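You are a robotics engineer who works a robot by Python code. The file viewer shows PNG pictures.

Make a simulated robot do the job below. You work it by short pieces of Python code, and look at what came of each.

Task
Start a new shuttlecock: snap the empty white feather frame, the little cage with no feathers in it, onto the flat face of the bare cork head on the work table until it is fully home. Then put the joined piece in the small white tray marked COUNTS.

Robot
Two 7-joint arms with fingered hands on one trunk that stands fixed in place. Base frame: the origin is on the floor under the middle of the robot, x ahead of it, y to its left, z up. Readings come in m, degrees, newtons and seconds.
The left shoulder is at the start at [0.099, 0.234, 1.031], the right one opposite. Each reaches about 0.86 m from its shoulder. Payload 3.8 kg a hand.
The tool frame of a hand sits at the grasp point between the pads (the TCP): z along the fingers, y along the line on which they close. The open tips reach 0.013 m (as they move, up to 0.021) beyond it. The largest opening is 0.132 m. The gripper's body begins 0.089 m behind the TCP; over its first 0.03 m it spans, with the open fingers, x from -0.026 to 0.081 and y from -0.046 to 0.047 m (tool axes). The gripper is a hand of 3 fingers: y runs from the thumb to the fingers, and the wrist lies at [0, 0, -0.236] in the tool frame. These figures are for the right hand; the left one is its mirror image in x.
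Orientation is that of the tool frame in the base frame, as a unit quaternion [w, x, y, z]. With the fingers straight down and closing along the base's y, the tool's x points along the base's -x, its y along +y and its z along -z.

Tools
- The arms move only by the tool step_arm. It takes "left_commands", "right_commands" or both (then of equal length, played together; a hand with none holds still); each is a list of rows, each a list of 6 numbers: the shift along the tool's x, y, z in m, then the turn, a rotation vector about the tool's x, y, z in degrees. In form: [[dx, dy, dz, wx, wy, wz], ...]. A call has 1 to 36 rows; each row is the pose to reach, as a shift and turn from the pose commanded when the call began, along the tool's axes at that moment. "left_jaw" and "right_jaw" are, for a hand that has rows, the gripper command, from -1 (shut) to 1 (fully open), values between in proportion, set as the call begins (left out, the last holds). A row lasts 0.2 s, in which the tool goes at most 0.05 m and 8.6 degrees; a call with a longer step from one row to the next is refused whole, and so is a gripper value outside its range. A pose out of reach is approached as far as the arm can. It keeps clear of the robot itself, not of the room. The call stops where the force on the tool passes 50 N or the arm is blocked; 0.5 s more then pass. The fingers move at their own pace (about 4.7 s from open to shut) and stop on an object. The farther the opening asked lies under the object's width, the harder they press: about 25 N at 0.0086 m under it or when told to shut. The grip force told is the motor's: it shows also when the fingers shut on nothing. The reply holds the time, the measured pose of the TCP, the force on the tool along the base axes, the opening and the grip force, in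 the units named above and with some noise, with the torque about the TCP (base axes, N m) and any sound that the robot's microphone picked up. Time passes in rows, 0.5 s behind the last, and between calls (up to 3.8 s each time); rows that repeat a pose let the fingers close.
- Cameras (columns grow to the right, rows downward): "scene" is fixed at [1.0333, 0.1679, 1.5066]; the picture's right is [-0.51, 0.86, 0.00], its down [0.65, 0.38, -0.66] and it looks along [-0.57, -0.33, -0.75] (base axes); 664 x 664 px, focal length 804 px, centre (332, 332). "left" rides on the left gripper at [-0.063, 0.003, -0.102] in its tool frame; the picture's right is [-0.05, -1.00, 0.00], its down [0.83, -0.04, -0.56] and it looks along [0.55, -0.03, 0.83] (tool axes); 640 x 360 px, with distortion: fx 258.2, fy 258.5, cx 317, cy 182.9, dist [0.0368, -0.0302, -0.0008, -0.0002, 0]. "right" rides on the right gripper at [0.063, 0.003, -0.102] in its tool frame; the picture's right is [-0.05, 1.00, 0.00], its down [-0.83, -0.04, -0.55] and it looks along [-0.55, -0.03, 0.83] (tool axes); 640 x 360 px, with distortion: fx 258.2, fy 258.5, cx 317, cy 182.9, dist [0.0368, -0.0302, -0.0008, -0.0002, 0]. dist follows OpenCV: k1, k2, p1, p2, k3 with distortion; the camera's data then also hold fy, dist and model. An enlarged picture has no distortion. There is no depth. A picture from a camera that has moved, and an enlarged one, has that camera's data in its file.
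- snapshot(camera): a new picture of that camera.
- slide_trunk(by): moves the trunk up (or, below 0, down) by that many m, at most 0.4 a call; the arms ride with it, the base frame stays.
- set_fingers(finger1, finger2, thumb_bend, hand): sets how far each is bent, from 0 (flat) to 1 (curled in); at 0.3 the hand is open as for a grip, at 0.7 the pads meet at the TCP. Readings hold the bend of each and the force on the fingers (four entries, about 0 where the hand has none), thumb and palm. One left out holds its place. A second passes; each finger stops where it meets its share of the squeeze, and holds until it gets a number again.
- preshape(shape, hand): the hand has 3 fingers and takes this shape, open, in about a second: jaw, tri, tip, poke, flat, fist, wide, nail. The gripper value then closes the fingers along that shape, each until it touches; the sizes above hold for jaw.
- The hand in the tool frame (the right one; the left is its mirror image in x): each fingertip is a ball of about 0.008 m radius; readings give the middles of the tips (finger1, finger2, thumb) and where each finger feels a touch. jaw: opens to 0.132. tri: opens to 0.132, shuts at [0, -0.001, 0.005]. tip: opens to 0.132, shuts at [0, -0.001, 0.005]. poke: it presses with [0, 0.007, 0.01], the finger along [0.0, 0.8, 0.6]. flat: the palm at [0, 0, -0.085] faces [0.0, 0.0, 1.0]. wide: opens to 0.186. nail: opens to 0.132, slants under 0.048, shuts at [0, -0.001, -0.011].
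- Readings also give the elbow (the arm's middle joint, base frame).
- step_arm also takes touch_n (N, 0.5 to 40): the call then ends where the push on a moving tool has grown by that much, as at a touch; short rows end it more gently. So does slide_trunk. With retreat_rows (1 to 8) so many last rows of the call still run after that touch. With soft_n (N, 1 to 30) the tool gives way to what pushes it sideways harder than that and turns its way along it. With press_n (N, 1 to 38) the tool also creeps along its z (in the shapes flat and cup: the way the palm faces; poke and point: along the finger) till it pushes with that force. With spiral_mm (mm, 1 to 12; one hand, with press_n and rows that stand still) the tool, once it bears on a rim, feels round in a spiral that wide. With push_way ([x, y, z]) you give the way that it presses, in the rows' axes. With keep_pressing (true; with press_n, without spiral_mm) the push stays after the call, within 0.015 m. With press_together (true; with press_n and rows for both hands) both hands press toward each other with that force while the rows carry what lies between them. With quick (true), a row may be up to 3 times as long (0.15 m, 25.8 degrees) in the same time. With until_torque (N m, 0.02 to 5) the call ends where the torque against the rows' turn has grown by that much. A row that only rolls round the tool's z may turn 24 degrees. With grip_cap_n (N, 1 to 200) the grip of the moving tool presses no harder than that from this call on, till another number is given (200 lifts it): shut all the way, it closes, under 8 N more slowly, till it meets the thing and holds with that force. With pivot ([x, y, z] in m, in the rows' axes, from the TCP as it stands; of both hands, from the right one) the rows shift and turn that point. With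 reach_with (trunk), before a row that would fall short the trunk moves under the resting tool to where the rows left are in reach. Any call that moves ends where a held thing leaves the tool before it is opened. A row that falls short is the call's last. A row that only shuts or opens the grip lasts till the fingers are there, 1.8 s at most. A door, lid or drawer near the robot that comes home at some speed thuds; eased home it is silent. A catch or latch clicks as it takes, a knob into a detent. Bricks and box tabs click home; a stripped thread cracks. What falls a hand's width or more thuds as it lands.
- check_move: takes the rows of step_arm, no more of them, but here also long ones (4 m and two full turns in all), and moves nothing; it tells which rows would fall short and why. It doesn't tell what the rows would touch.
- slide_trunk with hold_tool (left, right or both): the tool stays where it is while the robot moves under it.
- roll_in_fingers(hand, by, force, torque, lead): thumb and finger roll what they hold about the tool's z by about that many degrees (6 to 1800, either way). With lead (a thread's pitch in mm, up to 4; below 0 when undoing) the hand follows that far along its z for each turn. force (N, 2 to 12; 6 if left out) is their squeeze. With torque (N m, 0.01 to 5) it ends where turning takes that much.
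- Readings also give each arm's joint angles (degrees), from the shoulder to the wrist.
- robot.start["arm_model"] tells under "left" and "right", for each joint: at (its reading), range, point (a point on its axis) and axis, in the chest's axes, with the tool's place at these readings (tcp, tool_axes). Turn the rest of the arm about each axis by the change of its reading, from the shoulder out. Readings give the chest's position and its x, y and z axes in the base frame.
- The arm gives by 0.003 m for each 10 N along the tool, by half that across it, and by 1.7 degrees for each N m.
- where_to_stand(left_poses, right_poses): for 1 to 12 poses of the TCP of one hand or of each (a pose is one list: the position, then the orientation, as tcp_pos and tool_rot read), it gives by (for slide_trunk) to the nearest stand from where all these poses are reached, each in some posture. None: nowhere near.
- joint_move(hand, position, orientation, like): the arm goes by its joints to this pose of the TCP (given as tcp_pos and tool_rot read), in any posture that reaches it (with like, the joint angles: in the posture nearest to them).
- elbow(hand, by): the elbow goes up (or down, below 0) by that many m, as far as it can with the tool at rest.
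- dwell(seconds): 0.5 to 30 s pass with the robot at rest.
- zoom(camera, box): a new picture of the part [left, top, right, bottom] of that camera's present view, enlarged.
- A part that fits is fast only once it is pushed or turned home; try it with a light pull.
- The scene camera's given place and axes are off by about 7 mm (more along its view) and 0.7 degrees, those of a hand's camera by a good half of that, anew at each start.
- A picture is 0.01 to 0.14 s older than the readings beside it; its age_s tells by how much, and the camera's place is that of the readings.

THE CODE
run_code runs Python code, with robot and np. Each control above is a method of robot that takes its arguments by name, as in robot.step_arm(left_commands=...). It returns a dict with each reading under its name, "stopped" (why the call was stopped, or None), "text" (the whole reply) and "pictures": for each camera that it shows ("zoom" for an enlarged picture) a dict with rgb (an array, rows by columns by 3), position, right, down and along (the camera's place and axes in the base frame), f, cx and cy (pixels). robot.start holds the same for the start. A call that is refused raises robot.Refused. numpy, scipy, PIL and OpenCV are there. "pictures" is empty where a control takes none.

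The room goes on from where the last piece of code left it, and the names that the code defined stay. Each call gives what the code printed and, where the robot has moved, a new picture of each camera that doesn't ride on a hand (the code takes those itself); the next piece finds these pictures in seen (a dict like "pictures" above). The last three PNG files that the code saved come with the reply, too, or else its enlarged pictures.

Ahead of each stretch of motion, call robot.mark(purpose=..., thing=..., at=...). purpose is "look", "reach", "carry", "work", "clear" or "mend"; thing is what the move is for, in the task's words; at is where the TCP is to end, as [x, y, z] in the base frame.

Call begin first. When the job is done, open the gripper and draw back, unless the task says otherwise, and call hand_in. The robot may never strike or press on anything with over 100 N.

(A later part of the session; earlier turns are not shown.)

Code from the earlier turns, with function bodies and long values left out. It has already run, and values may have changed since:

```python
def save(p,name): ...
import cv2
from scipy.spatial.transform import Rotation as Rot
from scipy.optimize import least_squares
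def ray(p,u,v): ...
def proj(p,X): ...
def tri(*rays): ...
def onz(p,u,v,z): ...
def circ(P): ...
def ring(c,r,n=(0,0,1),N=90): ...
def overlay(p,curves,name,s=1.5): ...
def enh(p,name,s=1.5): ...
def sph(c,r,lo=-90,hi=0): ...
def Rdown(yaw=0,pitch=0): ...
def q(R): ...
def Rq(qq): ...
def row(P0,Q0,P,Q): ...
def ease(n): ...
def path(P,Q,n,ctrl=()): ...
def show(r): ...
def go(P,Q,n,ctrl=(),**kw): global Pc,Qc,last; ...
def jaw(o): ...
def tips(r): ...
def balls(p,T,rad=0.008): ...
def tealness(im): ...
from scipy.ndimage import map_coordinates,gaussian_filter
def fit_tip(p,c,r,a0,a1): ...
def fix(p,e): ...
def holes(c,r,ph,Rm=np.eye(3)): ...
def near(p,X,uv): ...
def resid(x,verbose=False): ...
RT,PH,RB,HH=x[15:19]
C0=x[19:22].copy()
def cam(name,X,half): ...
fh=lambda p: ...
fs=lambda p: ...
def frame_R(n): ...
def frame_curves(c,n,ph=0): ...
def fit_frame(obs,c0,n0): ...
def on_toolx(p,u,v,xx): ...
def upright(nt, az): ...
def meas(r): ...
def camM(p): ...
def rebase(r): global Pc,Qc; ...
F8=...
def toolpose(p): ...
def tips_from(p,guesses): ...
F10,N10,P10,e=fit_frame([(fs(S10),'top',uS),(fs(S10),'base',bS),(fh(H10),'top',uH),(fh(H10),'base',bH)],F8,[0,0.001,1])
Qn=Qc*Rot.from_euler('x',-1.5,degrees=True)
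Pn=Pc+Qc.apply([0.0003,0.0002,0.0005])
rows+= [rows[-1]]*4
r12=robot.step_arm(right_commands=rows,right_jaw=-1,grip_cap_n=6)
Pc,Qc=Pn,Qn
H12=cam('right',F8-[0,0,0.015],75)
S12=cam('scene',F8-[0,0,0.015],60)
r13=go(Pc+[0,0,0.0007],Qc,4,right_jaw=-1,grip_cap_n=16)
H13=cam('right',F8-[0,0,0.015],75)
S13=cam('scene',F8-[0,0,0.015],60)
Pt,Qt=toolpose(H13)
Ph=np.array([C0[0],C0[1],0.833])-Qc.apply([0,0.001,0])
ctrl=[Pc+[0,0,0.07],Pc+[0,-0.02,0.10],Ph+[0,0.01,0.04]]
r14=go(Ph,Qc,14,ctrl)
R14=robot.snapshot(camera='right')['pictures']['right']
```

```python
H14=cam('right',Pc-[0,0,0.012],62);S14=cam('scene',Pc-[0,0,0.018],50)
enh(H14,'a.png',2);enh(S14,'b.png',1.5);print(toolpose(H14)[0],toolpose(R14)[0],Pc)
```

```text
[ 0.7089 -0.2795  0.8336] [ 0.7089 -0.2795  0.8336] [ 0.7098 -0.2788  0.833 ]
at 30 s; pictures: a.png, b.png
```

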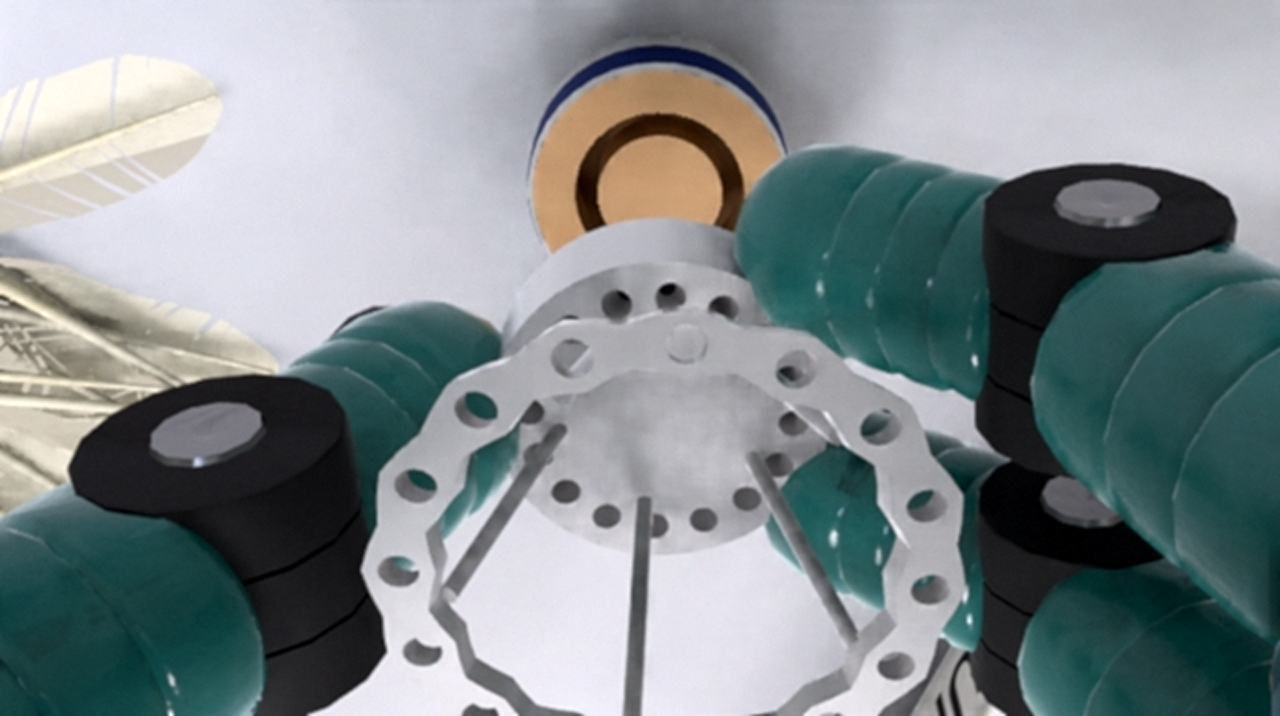

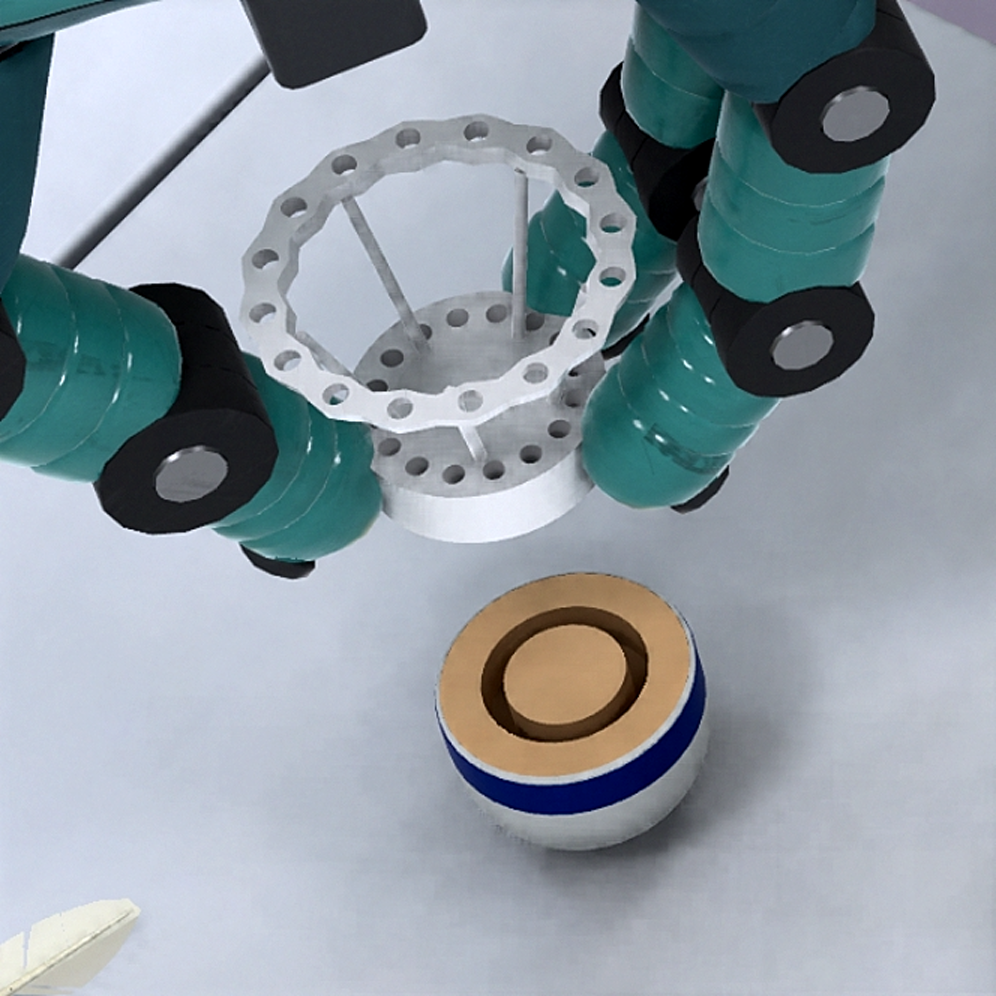

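```python
uH14=np.array([(686,343),(795,368),(881,425),(927,505),(930,590),(896,665),(422,651),(398,570),(415,485),(476,409),(572,357)])/2
bH14=np.array([(616,304),(670,296),(565,491),(606,515),(704,519),(746,498),(792,423)])/2
uS14=np.array([(476,130),(539,144),(586,176),(611,223),(610,276),(584,329),(535,373),(469,401),(399,408),(335,393),(287,360),(262,312),(265,259),(293,207),(343,164),(408,138)])/1.5
bS14=np.array([(456,317),(495,313),(391,357),(389,446),(416,465),(454,473),(493,469),(530,453),(559,428)])/1.5
def edge_pts(p,c,r,sign,w=0.0009,minc=25,n=(0,0,1)):
    g=gaussian_filter(p['rgb'][...,0].astype(float),0.6);out=[]
    rb=p['rgb'][...,0].astype(float)-p['rgb'][...,2]
    U=ring([0,0,0],1,n,73)[:-1]
    for d in U:
        rr=np.linspace(r-w,r+w,61);uv=proj(p,c+np.outer(rr,d))
        v=map_coordinates(g,[uv[:,1]-.5,uv[:,0]-.5],order=3)
        e=uv[-1] if sign>0 else uv[0]
        if sign*(v[-1]-v[0])<minc or map_coordinates(rb,[[e[1]],[e[0]]],order=1)[0]<25: continue
        out.append(uv[np.argmax(sign*np.gradient(v))])
    return np.array(out)
Cg=tri(ray(fs(S14),565/1.5,673/1.5),ray(fh(H14),660/2,193/2));print(Cg)
cS=onz(fs(S14),565/1.5,673/1.5,Cg[0][2]);cH=onz(fh(H14),660/2,193/2,Cg[0][2])
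eS=[edge_pts(fs(S14),cS,0.0065,-1),edge_pts(fs(S14),cS,0.009,1)]
eH=[edge_pts(fh(H14),cH,0.0065,-1),edge_pts(fh(H14),cH,0.009,1)]
print([len(a) for a in eS+eH])
def rad_res(p,uv,c,r,n=np.array([0,0,1.])):
    D=np.array(p['along'])+np.outer((uv[:,0]-p['cx'])/p['f'],p['right'])+np.outer((uv[:,1]-p['cy'])/p['f'],p['down'])
    o=np.array(p['position']);X=o+D*(((c-o)@n)/(D@n))[:,None]
    return np.linalg.norm(X-c,axis=1)-r
def f14(z):
    s=fix(fs(S14),np.r_[z[11:13],0,0,0,0]);h=fh(H14)
    n=np.array([z[3],z[4],1]);n/=np.linalg.norm(n);M=frame_R(n)
    A,B=holes(z[:3],RT,z[5],M),holes(z[:3]-n*HH,RB,z[5],M)
    nc=np.array([z[13],z[14],1]);nc/=np.linalg.norm(nc)
    o=[near(s,A,uS14),near(s,B,bS14),near(h,A,uH14),near(h,B,bH14)]
    for k in (0,1):
        o+=[rad_res(s,eS[k],z[6:9],z[9+k],nc)/0.0002,rad_res(h,eH[k],z[6:9],z[9+k],nc)/0.0002]
    return np.concatenate(o)
Fc,Fn,Fp,e=fit_frame([(fh(H14),'top',uH14),(fh(H14),'base',bH14)],toolpose(H14)[0]+[0,0,0.02],[0,0.001,1]);print('hand only',Fc,Fn,e)
s_=least_squares(f14,np.r_[Fc,Fn[:2],Fp,Cg[0],0.0065,0.009,0,0,0,0],x_scale=[.001]*3+[.05]*3+[.001]*7+[.05]*2,loss='soft_l1');z=s_.x
print(z,np.sqrt(np.mean(s_.fun**2)))
F14=z[:3];N14=np.r_[z[3:5],1];N14/=np.linalg.norm(N14);P14=z[5];C14=z[6:9];DS=np.r_[z[11:13],0,0,0,0]
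print('spigot end - cork',F14-0.0344*N14-C14)
fs2=lambda p:fix(fs(p),DS)
ck=lambda c:[ring(c,z[9],N=40),ring(c,z[10],N=40),ring(c,0.0138,N=60)]
overlay(fh(H14),frame_curves(F14,N14,P14)+ck(C14),'a.png',2);overlay(fs2(S14),frame_curves(F14,N14,P14)+ck(C14),'b.png')
save(robot.zoom(camera='right',box=[320,190,400,270])['pictures']['zoom'],'c.png')
```

```text
(array([ 0.7086, -0.2781,  0.7835]), [np.float64(0.0003402362987073584), np.float64(0.0003402362987072876)])
[72, 72, 50, 40]
hand only [ 0.7073 -0.2784  0.8543] [-0.0092  0.0199  0.9998] 0.3003075600015328
[ 0.7074 -0.2784  0.8543 -0.0056  0.021   0.4838  0.7083 -0.2778  0.784
  0.0066  0.009   0.0007 -0.0005  0.0041  0.0006] 0.30465560013547227
spigot end - cork [-0.0008 -0.0013  0.0359]
at 30 s; pictures: a.png, b.png, c.png
```

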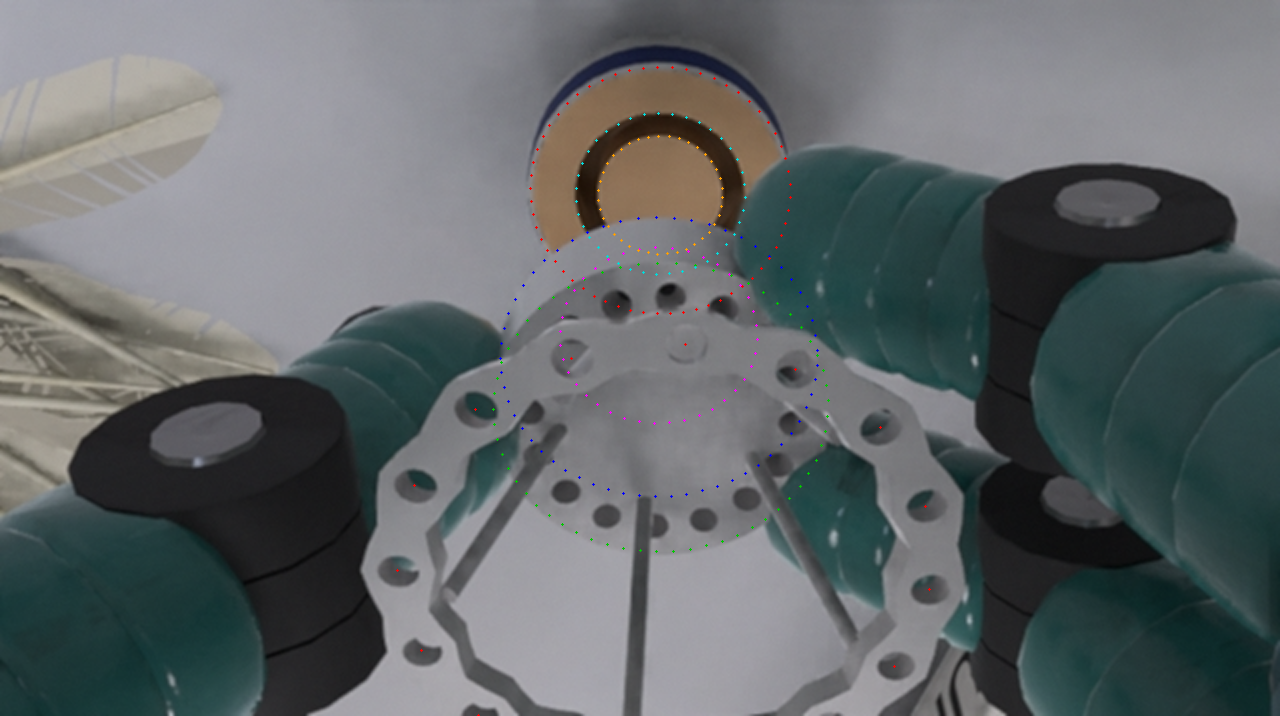

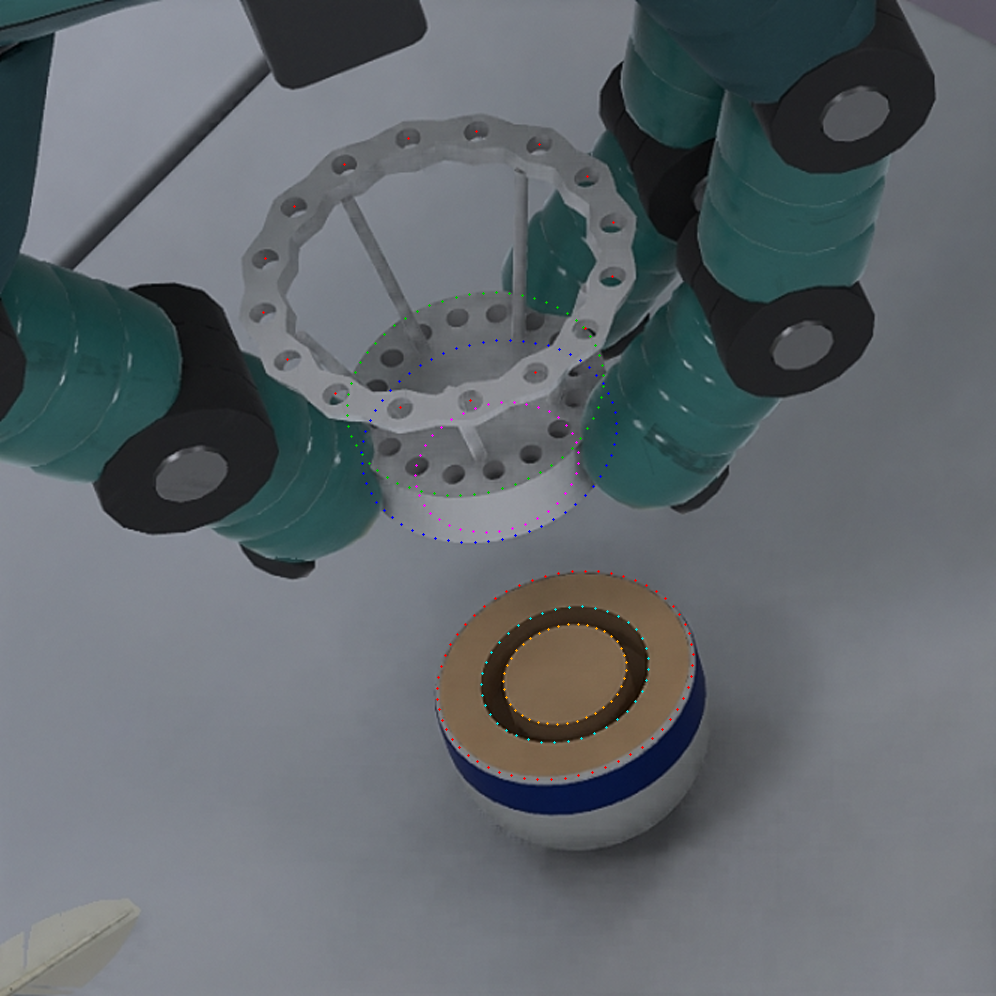

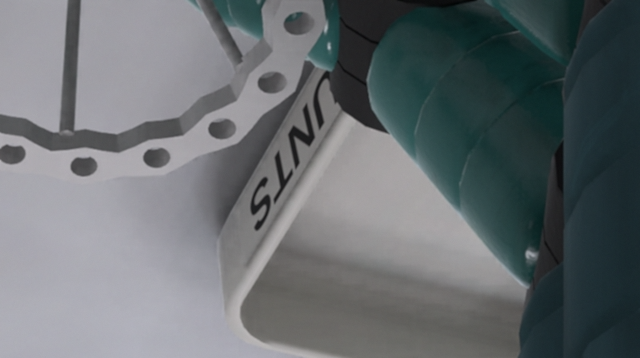

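```python
Pt,Qt=toolpose(H14)
ft,nt=Qt.inv().apply(F14-Pt),Qt.inv().apply(N14);sp_t=ft-0.0344*nt;print(sp_t,nt)
crv_t=[Qt.inv().apply(c_-Pt) for c_ in frame_curves(F14,N14,P14)]
top_t=crv_t[0];bas_t=Qt.inv().apply(holes(F14-N14*HH,RB,P14,frame_R(N14))-Pt)
dR=Rot.align_vectors([[0,0,1]],[N14])[0]
Qn=dR*Qc;Pn=Pc+(C14+[0,0,0.003]-(dR*Qt).apply(sp_t))-Pt
chk=robot.check_move(right_commands=path(Pn,Qn,6)+[row(Pc,Qc,Pn-[0,0,0.015],Qn)])['text'].split('\n')[0];print(chk)
if 'every row' in chk:
    robot.mark(purpose='carry',thing='empty white feather frame onto the cork head',at=list(map(float,Pn-[0,0,0.003])))
    r15=go(Pn,Qn,7,touch_n=3);rebase(r15);show(r15)
```

```text
[0.0004 0.001  0.0138] [-0.0164  0.0417 -0.999 ]
every row is in reach
stopped None
time_s 31.8
right_tcp_pos [0.7107, -0.2788, 0.7996]
right_tool_rot [-0.003, -0.484, 0.875, 0.023]
right_force [0.3, 0.6, -0.1]
right_wrist_torque [-0.02, 0.05, 0.03]
right_opening 0.0196
right_gripper_force 16.0
right_finger forces [7.2, 7.9, 0.0, 0.1, 13.9, 0.1]
right_fingertips [[0.0113, 0.0157, 0.0049], [-0.0116, 0.0159, 0.0049], [-0.0002, -0.0174, 0.0026]]
right_joint angles [116.2, 39.6, -76.7, 19.0, 94.9, -91.1, -143.0]
chest position [0.0507, -0.0002, 1.0284]
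at 32 s; pictures: scene
```

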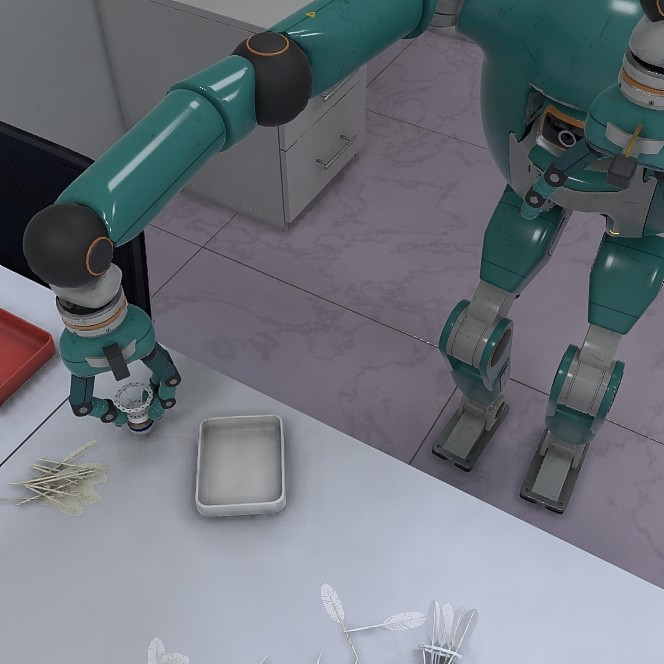

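```python
H15=cam('right',C14+[0,0,0.012],50);S15=cam('scene',C14+[0,0,0.012],45)
Pt,Qt=toolpose(H15);print(Pt,Pc,'spigot-cork',Pt+Qt.apply(sp_t)-C14,Qt.apply(nt))
cur=[Pt+Qt.apply(c_) for c_ in crv_t]
ck=lambda c:[ring(c,0.0133,N=60),ring(c-[0,0,0.0068],0.0140,N=60)]
overlay(fh(H15),cur[:3]+ck(C14),'a.png',2);overlay(fs2(S15),cur[:3]+ck(C14),'b.png')
```

```text
[ 0.7096 -0.2795  0.8   ] [ 0.7106 -0.2777  0.8   ] spigot-cork [-0.0002 -0.0009  0.0022] [ 0.0006 -0.0029  1.    ]
at 32 s; pictures: a.png, b.png
```

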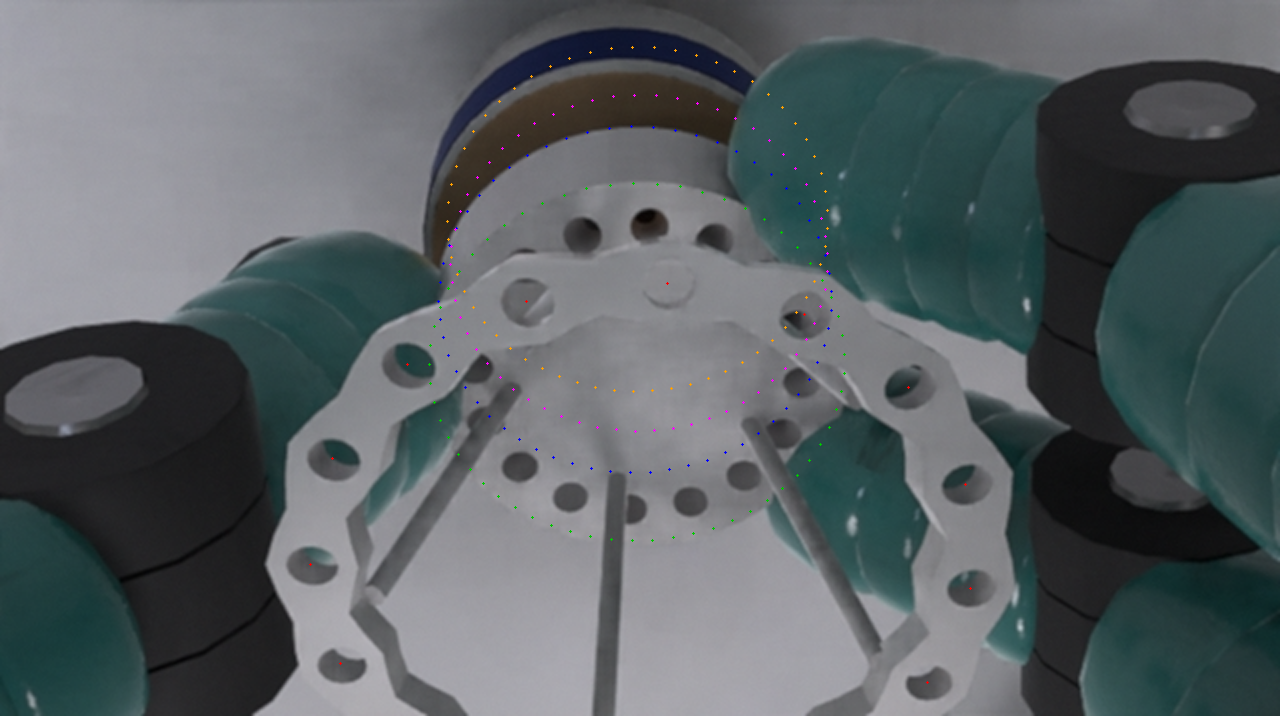

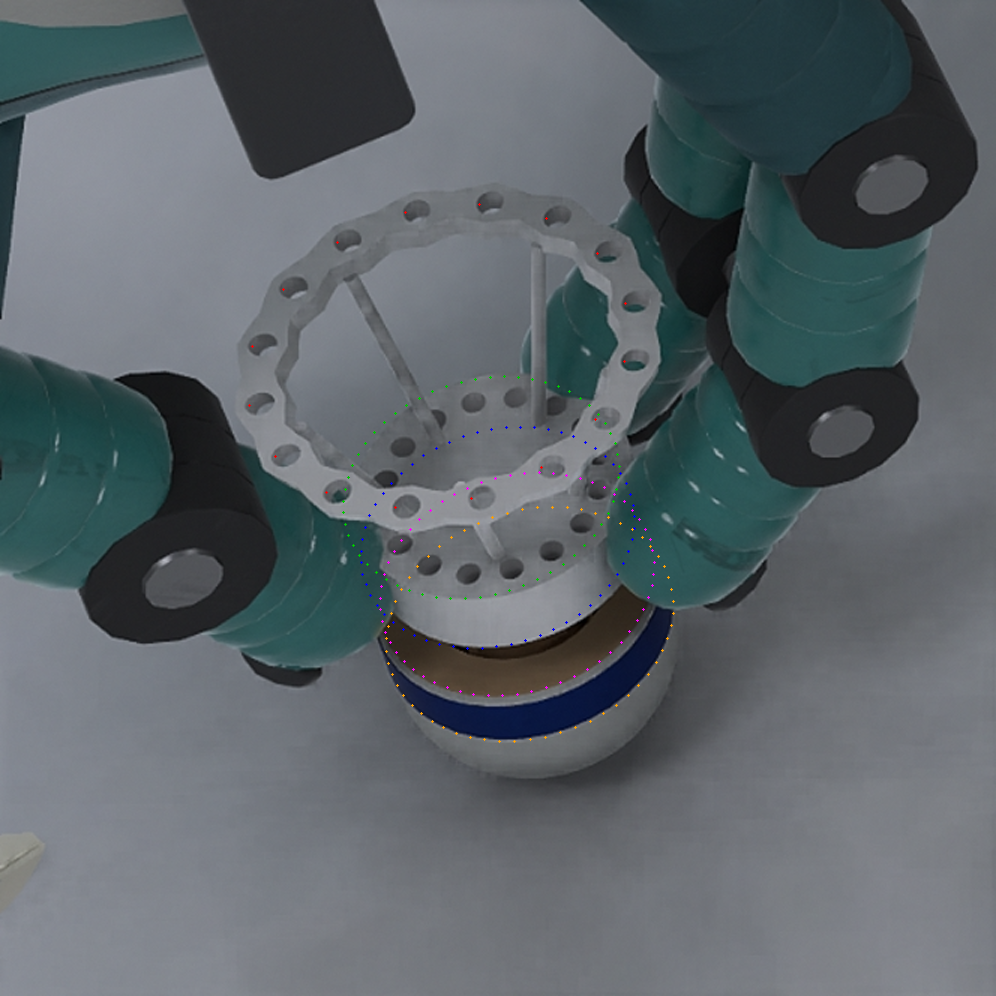

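```python
def band_pts(p,c,amax=55):
    # upper and lower edges of the blue band, on the side facing the camera
    im=p['rgb'].astype(float);g=gaussian_filter(im[...,0],0.6);bl=gaussian_filter((im[...,2]-im[...,1])/(im.sum(2)+10),0.8)
    v=np.array(p['position'])-c;az=np.arctan2(v[1],v[0]);up=[];lo=[]
    for a in az+np.radians(np.linspace(-amax,amax,45)):
        d=np.array([np.cos(a),np.sin(a),0]);t=np.linspace(-1,1,161)
        uv=proj(p,c+np.outer(0.014+0.005*t,d)+[0,0,-0.0038]);xy=[uv[:,1]-.5,uv[:,0]-.5]
        b=map_coordinates(bl,xy,order=1);r_=map_coordinates(g,xy,order=3)
        if b.max()<0.15: continue
        k=np.where(b>b.max()*0.5)[0];k0,k1=k[0],k[-1];gr=np.gradient(r_)
        if k0<10 or k1>150: continue
        i0=k0-10+np.argmin(gr[k0-10:k0+6]);i1=k1-5+np.argmax(gr[k1-5:k1+10])
        if r_[max(i0-6,0)]-r_[i0+6]>18: up.append(uv[i0])
        if r_[min(i1+6,160)]-r_[i1-6]>18: lo.append(uv[i1])
    return np.array(up),np.array(lo)
bs,bh=band_pts(fs2(S14),C14,70),band_pts(fh(H14),C14,55)
BAND=[]
for k in (0,1):
    s_=least_squares(lambda w:np.r_[rad_res(fs2(S14),bs[k],C14+[0,0,w[1]],w[0]),rad_res(fh(H14),bh[k],C14+[0,0,w[1]],w[0])]/0.0002,[0.014,-0.001-0.006*k],x_scale=.001,loss='soft_l1')
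    BAND.append(s_.x);print(s_.x*1000,len(bs[k]),len(bh[k]),np.std(s_.fun))
def solve_rel(H,S,uS,bS,d0=(0,0,0)):
    Pt,Qt=toolpose(H);s=fs2(S);h=fh(H)
    bs=band_pts(s,C14,65);bh=band_pts(h,C14-np.array(d0),60)
    def f(w):
        d,c=w[:3],C14+np.r_[w[3:5],0];Q=Rot.from_rotvec(w[5:8])*Qt
        o=[near(s,Pt+d+Q.apply(top_t),uS),near(s,Pt+d+Q.apply(bas_t),bS),w[5:8]/0.002]
        for k in (0,1):
            o+=[rad_res(s,bs[k],c+[0,0,BAND[k][1]],BAND[k][0])/0.00015,rad_res(h,bh[k],c-d+[0,0,BAND[k][1]],BAND[k][0])/0.00015]
        return np.concatenate(o)
    s_=least_squares(f,np.r_[d0,0,0,0,0,0],x_scale=.001,loss='soft_l1');w=s_.x
    rel=Pt+w[:3]+(Rot.from_rotvec(w[5:8])*Qt).apply(sp_t)-C14-np.r_[w[3:5],0]
    print('d',w*1000,'rms',np.std(s_.fun),[len(a) for a in bs+bh],'spigot-cork mm',rel*1000);return rel,w
uS15=np.array([(490,202),(558,216),(609,251),(635,301),(635,360),(606,418),(552,466),(481,497),(405,506),(337,491),(285,455),(259,403),(262,344),(293,287),(347,240),(417,211)])/1.5
bS15=np.array([(473,402),(402,447),(399,544),(428,565),(467,573),(510,568),(551,550),(582,522)])/1.5
rel,w=solve_rel(H15,S15,uS15,bS15,(0.0003,0.0015,0))
```

```text
[14.0046 -0.7911] 45 36 0.14506614073268914
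[14.0393 -6.4303] 45 36 0.22901508742093402
d [-0.1963  1.4947  1.0921  0.0269  0.0162  0.5193  1.9211 -1.4487] rms 0.5489462754911374 [45, 45, 35, 35] spigot-cork mm [-0.4311  0.5748  3.3354]
at 32 s; pictures: none, as the robot has not moved
```

```python
def track(A,uv,B,guess=(0,0),rad=9,sr=22):
    a=A['rgb'][...,0].astype(np.float32);b=B['rgb'][...,0].astype(np.float32);out=[]
    off=np.array([B['cx']-A['cx'],B['cy']-A['cy']])+guess
    for p in uv:
        T=cv2.getRectSubPix(a,(2*rad+1,2*rad+1),tuple(map(float,p)));c=p+off
        W=cv2.getRectSubPix(b,(2*(rad+sr)+1,)*2,tuple(map(float,c)))
        m=cv2.matchTemplate(W,T,cv2.TM_CCOEFF_NORMED);j,i=np.unravel_index(np.argmax(m),m.shape)
        if m[j,i]<0.8 or min(i,j)==0 or max(i,j)==2*sr: continue
        di=0.5*(m[j,i-1]-m[j,i+1])/(m[j,i-1]-2*m[j,i]+m[j,i+1]);dj=0.5*(m[j-1,i]-m[j+1,i])/(m[j-1,i]-2*m[j,i]+m[j+1,i])
        out.append(c+[i-sr+di,j-sr+dj])
    return np.array(out)
def check(guess=(3,10)):
    global Hn,Sn
    Hn=cam('right',C14+[0,0,0.012],50);Sn=cam('scene',C14+[0,0,0.012],45)
    enh(Hn,'a.png',2);enh(Sn,'b.png')
    u,b=track(S15,uS15,Sn,guess,sr=14),track(S15,bS15,Sn,guess,sr=12);print(len(u),len(b))
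    return solve_rel(Hn,Sn,u,b)
r16=go(Pc+[0.00043,-0.00057,-0.0023],Qc,3,touch_n=2.5);rebase(r16);show(r16)
```

```text
stopped None
time_s 32.7
right_tcp_pos [0.7096, -0.2795, 0.7978]
right_tool_rot [-0.003, -0.483, 0.875, 0.025]
right_force [-0.3, 0.0, 0.1]
right_wrist_torque [0.02, 0.05, -0.02]
right_opening 0.0191
right_gripper_force 16.0
right_finger forces [7.1, 8.7, 0.0, 0.0, 14.3, 0.1]
right_fingertips [[0.0113, 0.0157, 0.0049], [-0.0116, 0.0159, 0.0049], [-0.0003, -0.0183, 0.0044]]
right_joint angles [116.0, 39.7, -76.7, 19.1, 94.9, -90.9, -142.9]
chest position [0.0506, -0.0003, 1.0284]
at 33 s; pictures: scene
```

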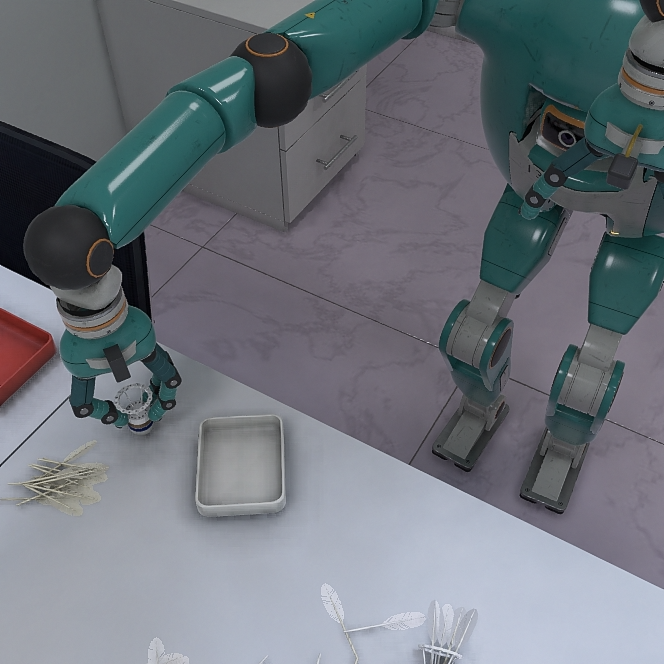

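```python
rel,w=check((-2,10))
```

```text
16 8
d [-0.3323  0.2989  0.4619  0.0587 -0.0095 20.4207  9.4478 -1.4838] rms 1.0030638426580887 [43, 43, 34, 34] spigot-cork mm [-0.5906  0.5806  0.6881]
at 33 s; pictures: a.png, b.png
```

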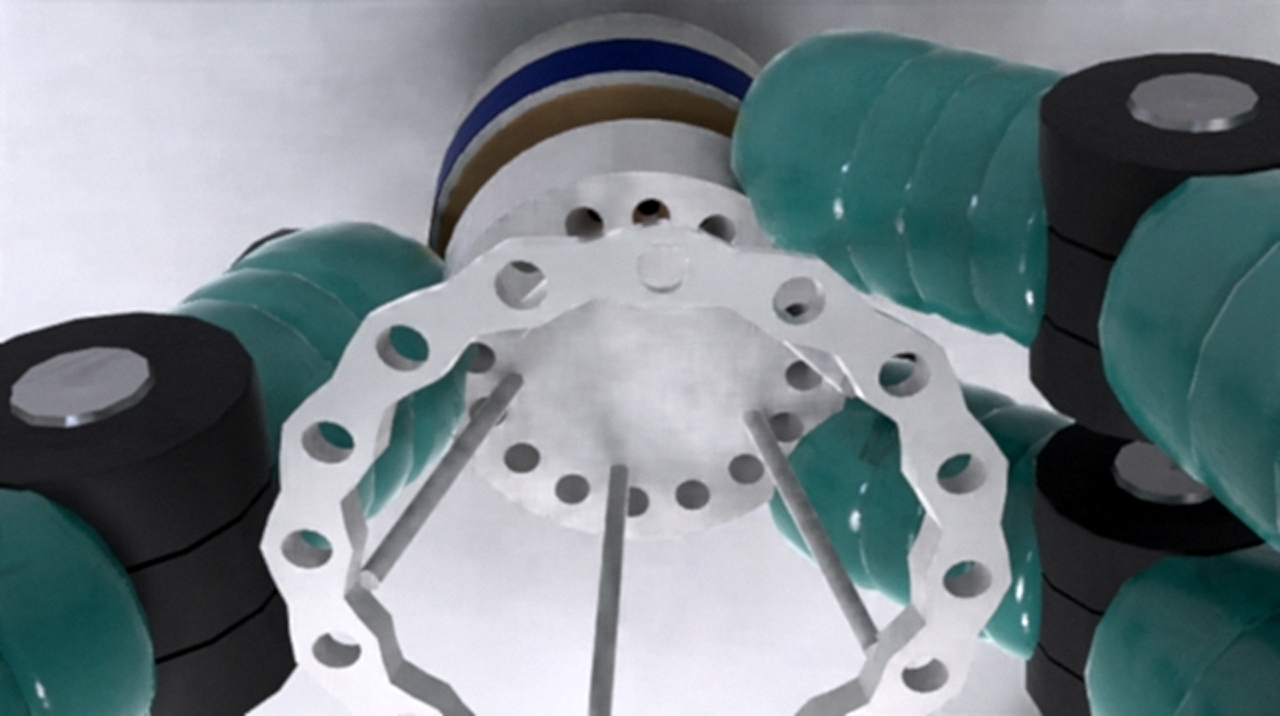

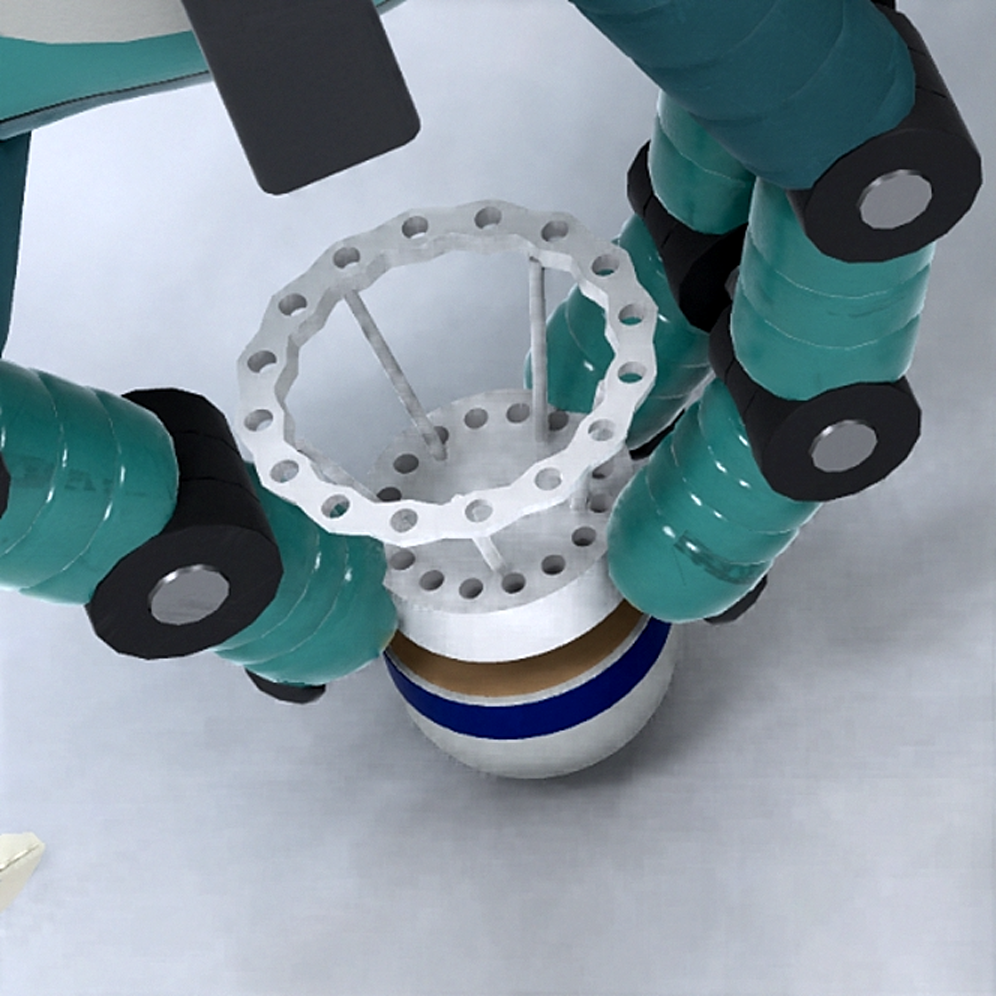

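```python
uH15=np.array([(668,283),(804,314),(909,387),(967,485),(971,588),(928,683),(342,664),(312,565),(333,459),(409,365),(527,302)])/2
bH15=np.array([(582,235),(649,225),(520,466),(570,497),(690,501),(743,475),(800,382)])/2
def solve_all(H,S,uH,bH,uS,bS,dz=0.002):
    s=fs2(S);h=fh(H);bs=band_pts(s,C14,65);bh=band_pts(h,C14,60)
    def unpack(w):
        n=np.r_[w[3:5],1];n/=np.linalg.norm(n);nc=np.r_[w[11:13],1];nc/=np.linalg.norm(nc)
        return w[:3],n,w[6:9],C14+np.r_[w[9:11],0],nc
    def f(w):
        F,n,d,c,nc=unpack(w);M=frame_R(n);A,B=holes(F,RT,w[5],M),holes(F-n*HH,RB,w[5],M)
        o=[near(s,A,uS),near(s,B,bS),near(h,A-d,uH),near(h,B-d,bH),w[11:13]/0.03]
        for k in (0,1):
            if len(bs[k]):o+=[rad_res(s,bs[k],c+nc*BAND[k][1],BAND[k][0],nc)/0.00015]
            if len(bh[k]):o+=[rad_res(h,bh[k],c-d+nc*BAND[k][1],BAND[k][0],nc)/0.00015]
        return np.concatenate(o)
    s_=least_squares(f,np.r_[C14+[0,0,0.0344+dz],0,0,P14,np.zeros(7)],x_scale=[.001]*3+[.03]*3+[.001]*5+[.03]*2,loss='soft_l1')
    F,n,d,c,nc=unpack(s_.x);rel=F-0.0344*n-c
    print('n',n,'cork n',nc,'d',d*1000,'cork moved',(c-C14)*1000,'rms %.2f'%np.std(s_.fun),[len(a) for a in bs+bh]);print('spigot-cork mm',rel*1000)
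    return rel,n
def check(gS=(3,10),gH=(0,0),dz=0.001):
    global Hn,Sn
    Hn=cam('right',C14+[0,0,0.012],50);Sn=cam('scene',C14+[0,0,0.012],45)
    enh(Hn,'a.png',2);enh(Sn,'b.png')
    u,b=track(S15,uS15,Sn,gS,sr=14),track(S15,bS15,Sn,gS,sr=12)
    uh,bh=track(H15,uH15,Hn,gH,rad=16,sr=16),track(H15,bH15,Hn,gH,rad=11,sr=12);print(len(u),len(b),len(uh),len(bh),Hn['f']/H15['f'])
    return solve_all(Hn,Sn,uh,bh,u,b,dz)
solve_all(H15,S15,uH15,bH15,uS15,bS15)
rel,n=check((-2,10))
```

```text
n [-0.0002 -0.003   1.    ] cork n [-0.0086  0.0043  1.    ] d [-0.1659  1.4614  1.1509] cork moved [0.0552 0.0057 0.    ] rms 0.53 [45, 45, 32, 32]
spigot-cork mm [-0.3624  0.6095  3.383 ]
16 8 10 7 1.0
n [ 0.0067 -0.024   0.9997] cork n [-0.0055  0.0021  1.    ] d [-0.4899  0.3481  0.5918] cork moved [0.0307 0.0242 0.    ] rms 0.52 [43, 43, 33, 33]
spigot-cork mm [-0.4258  0.4567  0.6345]
at 33 s; pictures: a.png, b.png
```

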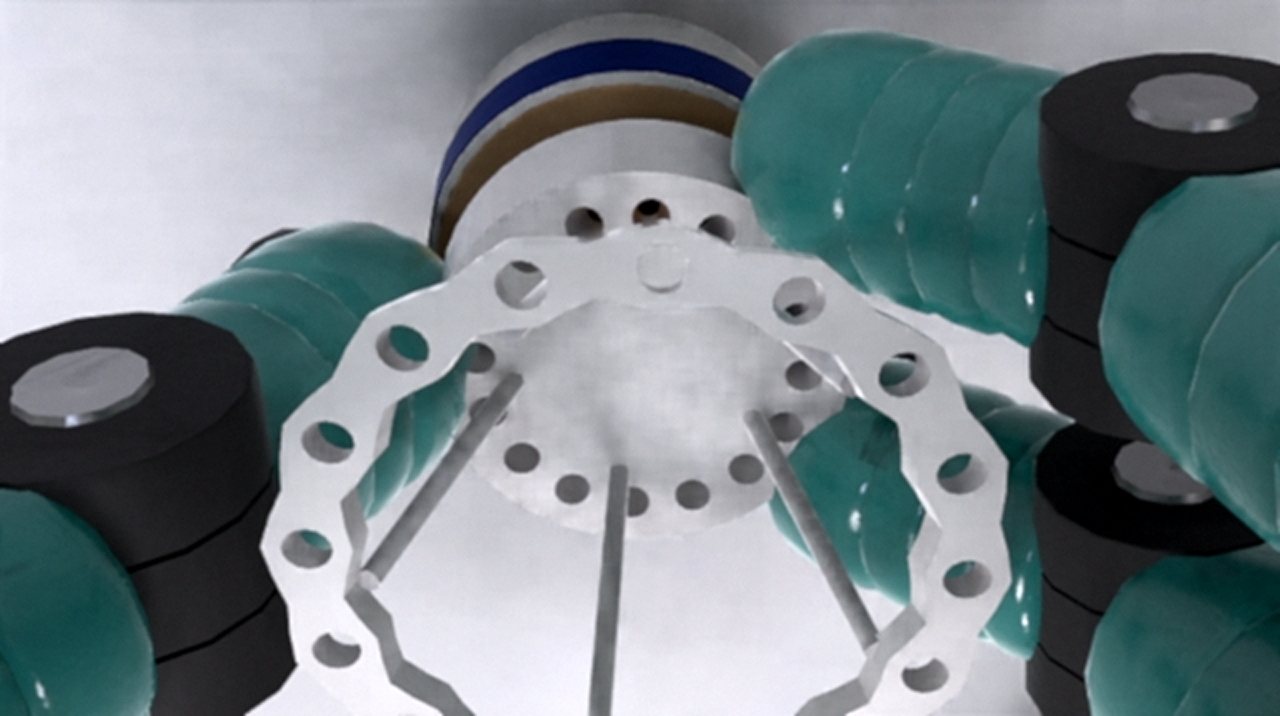

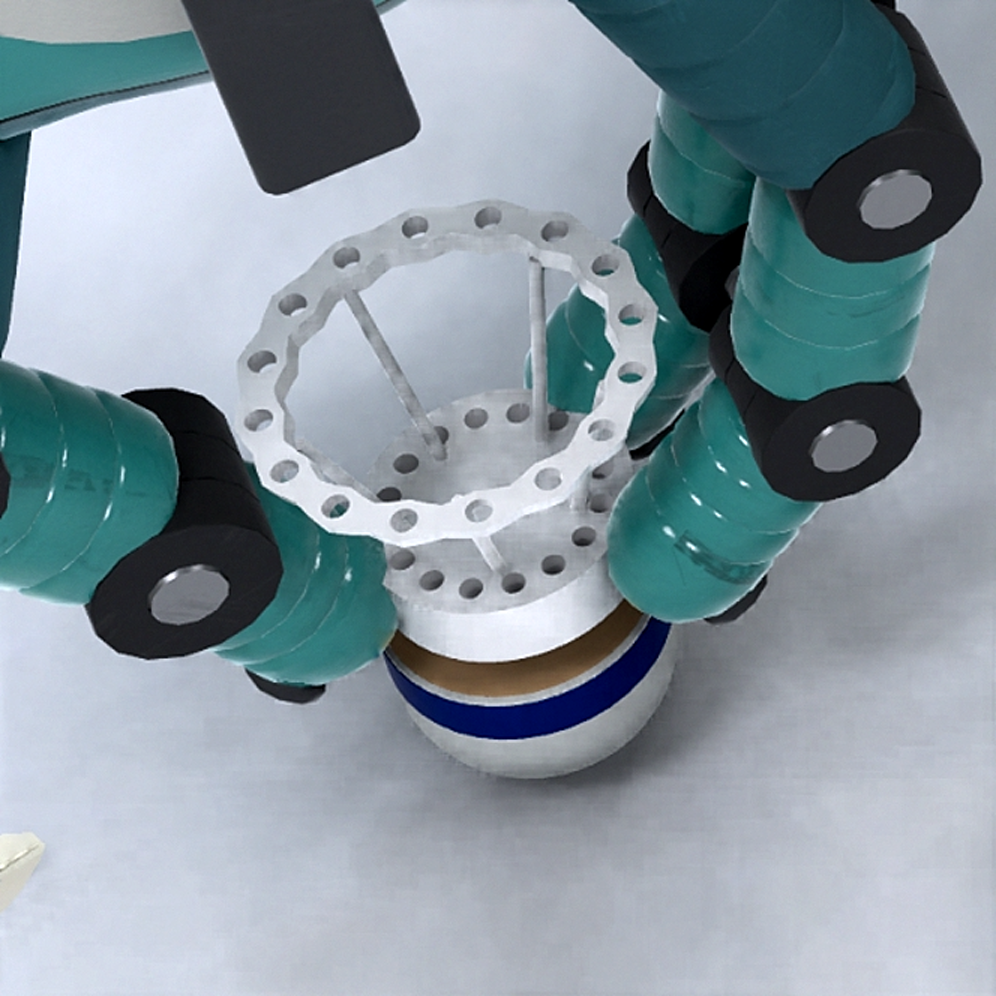

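```python
robot.mark(purpose='work',thing='snap the feather frame onto the cork head',at=list(map(float,Pc+[0.00045,-0.00045,-0.0055])))
Pl=Pc+[0.00045,-0.00045,0]
pts_=[Pl,Pl-[0,0,0.0002]]+[Pl-[0,0,0.0006*k] for k in range(1,10)]
r17=robot.step_arm(right_commands=[row(Pc,Qc,p_,Qc) for p_ in pts_],touch_n=3);Pc=pts_[-1];rebase(r17);print(r17['text'])
rel,n=check((2,20),dz=-0.002)
```

```text
time_s: 35.1
left_tcp_pos: [0.429, 0.0952, 1.0009]
left_tool_rot: [0.0, 0.0, 1.0, 0.0]
left_force: [-0.5, -0.1, 0.1]
left_wrist_torque: [-0.01, -0.03, 0.01]
left_opening: 0.1318
left_gripper_force: 0.1
left_shape: jaw
left_bend: [0.3, 0.3, 0.3]
left_finger forces: [0.0, 0.0, 0.0, 0.0, 0.0, 0.1]
left_fingertips: [[-0.0119, 0.0744, 0.0051], [0.0117, 0.0738, 0.0053], [0.0, -0.0749, 0.0045]]
left_joint angles: [122.4, 55.2, -48.6, 108.2, -70.0, 114.6, -2.8]
left_elbow: [0.3892, 0.3565, 1.1022]
right_tcp_pos: [0.7103, -0.2801, 0.7931]
right_tool_rot: [-0.002, -0.483, 0.875, 0.023]
right_force: [-0.3, 0.4, -0.6]
right_wrist_torque: [0.03, 0.02, 0.0]
right_opening: 0.0191
right_gripper_force: 16.0
right_shape: jaw
right_bend: [0.65, 0.65, 0.64]
right_finger forces: [7.0, 8.5, 0.0, 0.0, 14.4, 0.1]
right_fingertips: [[0.0113, 0.0157, 0.0049], [-0.0116, 0.0159, 0.0049], [-0.0003, -0.0183, 0.0044]]
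right_touch: [[0.0077, 0.012, 0.0051], [-0.0091, 0.0122, 0.0045], [-0.0007, -0.0124, 0.0041]]
right_joint angles: [115.6, 39.0, -76.5, 18.1, 94.7, -90.5, -143.5]
right_elbow: [0.4192, -0.2801, 1.0329]
right joints allow a turn about the tool's z of: [320.0, -30.0]
trunk travel left (down, up): [-0.329, 0.152]
chest position: [0.0506, -0.0003, 1.0284]
chest axes: [[0.8605, 0.0, -0.5094], [0.0, 1.0, 0.0], [0.5094, 0.0, 0.8605]]
16 6 10 7 1.0
n [ 0.0072 -0.0236  0.9997] cork n [-0.0048  0.0129  0.9999] d [-0.3849  1.0928  0.6662] cork moved [-0.0218  0.374   0.    ] rms 0.80 [39, 39, 30, 30]
spigot-cork mm [-0.0184 -0.0706 -4.2585]
at 35 s; pictures: scene, a.png, b.png
```

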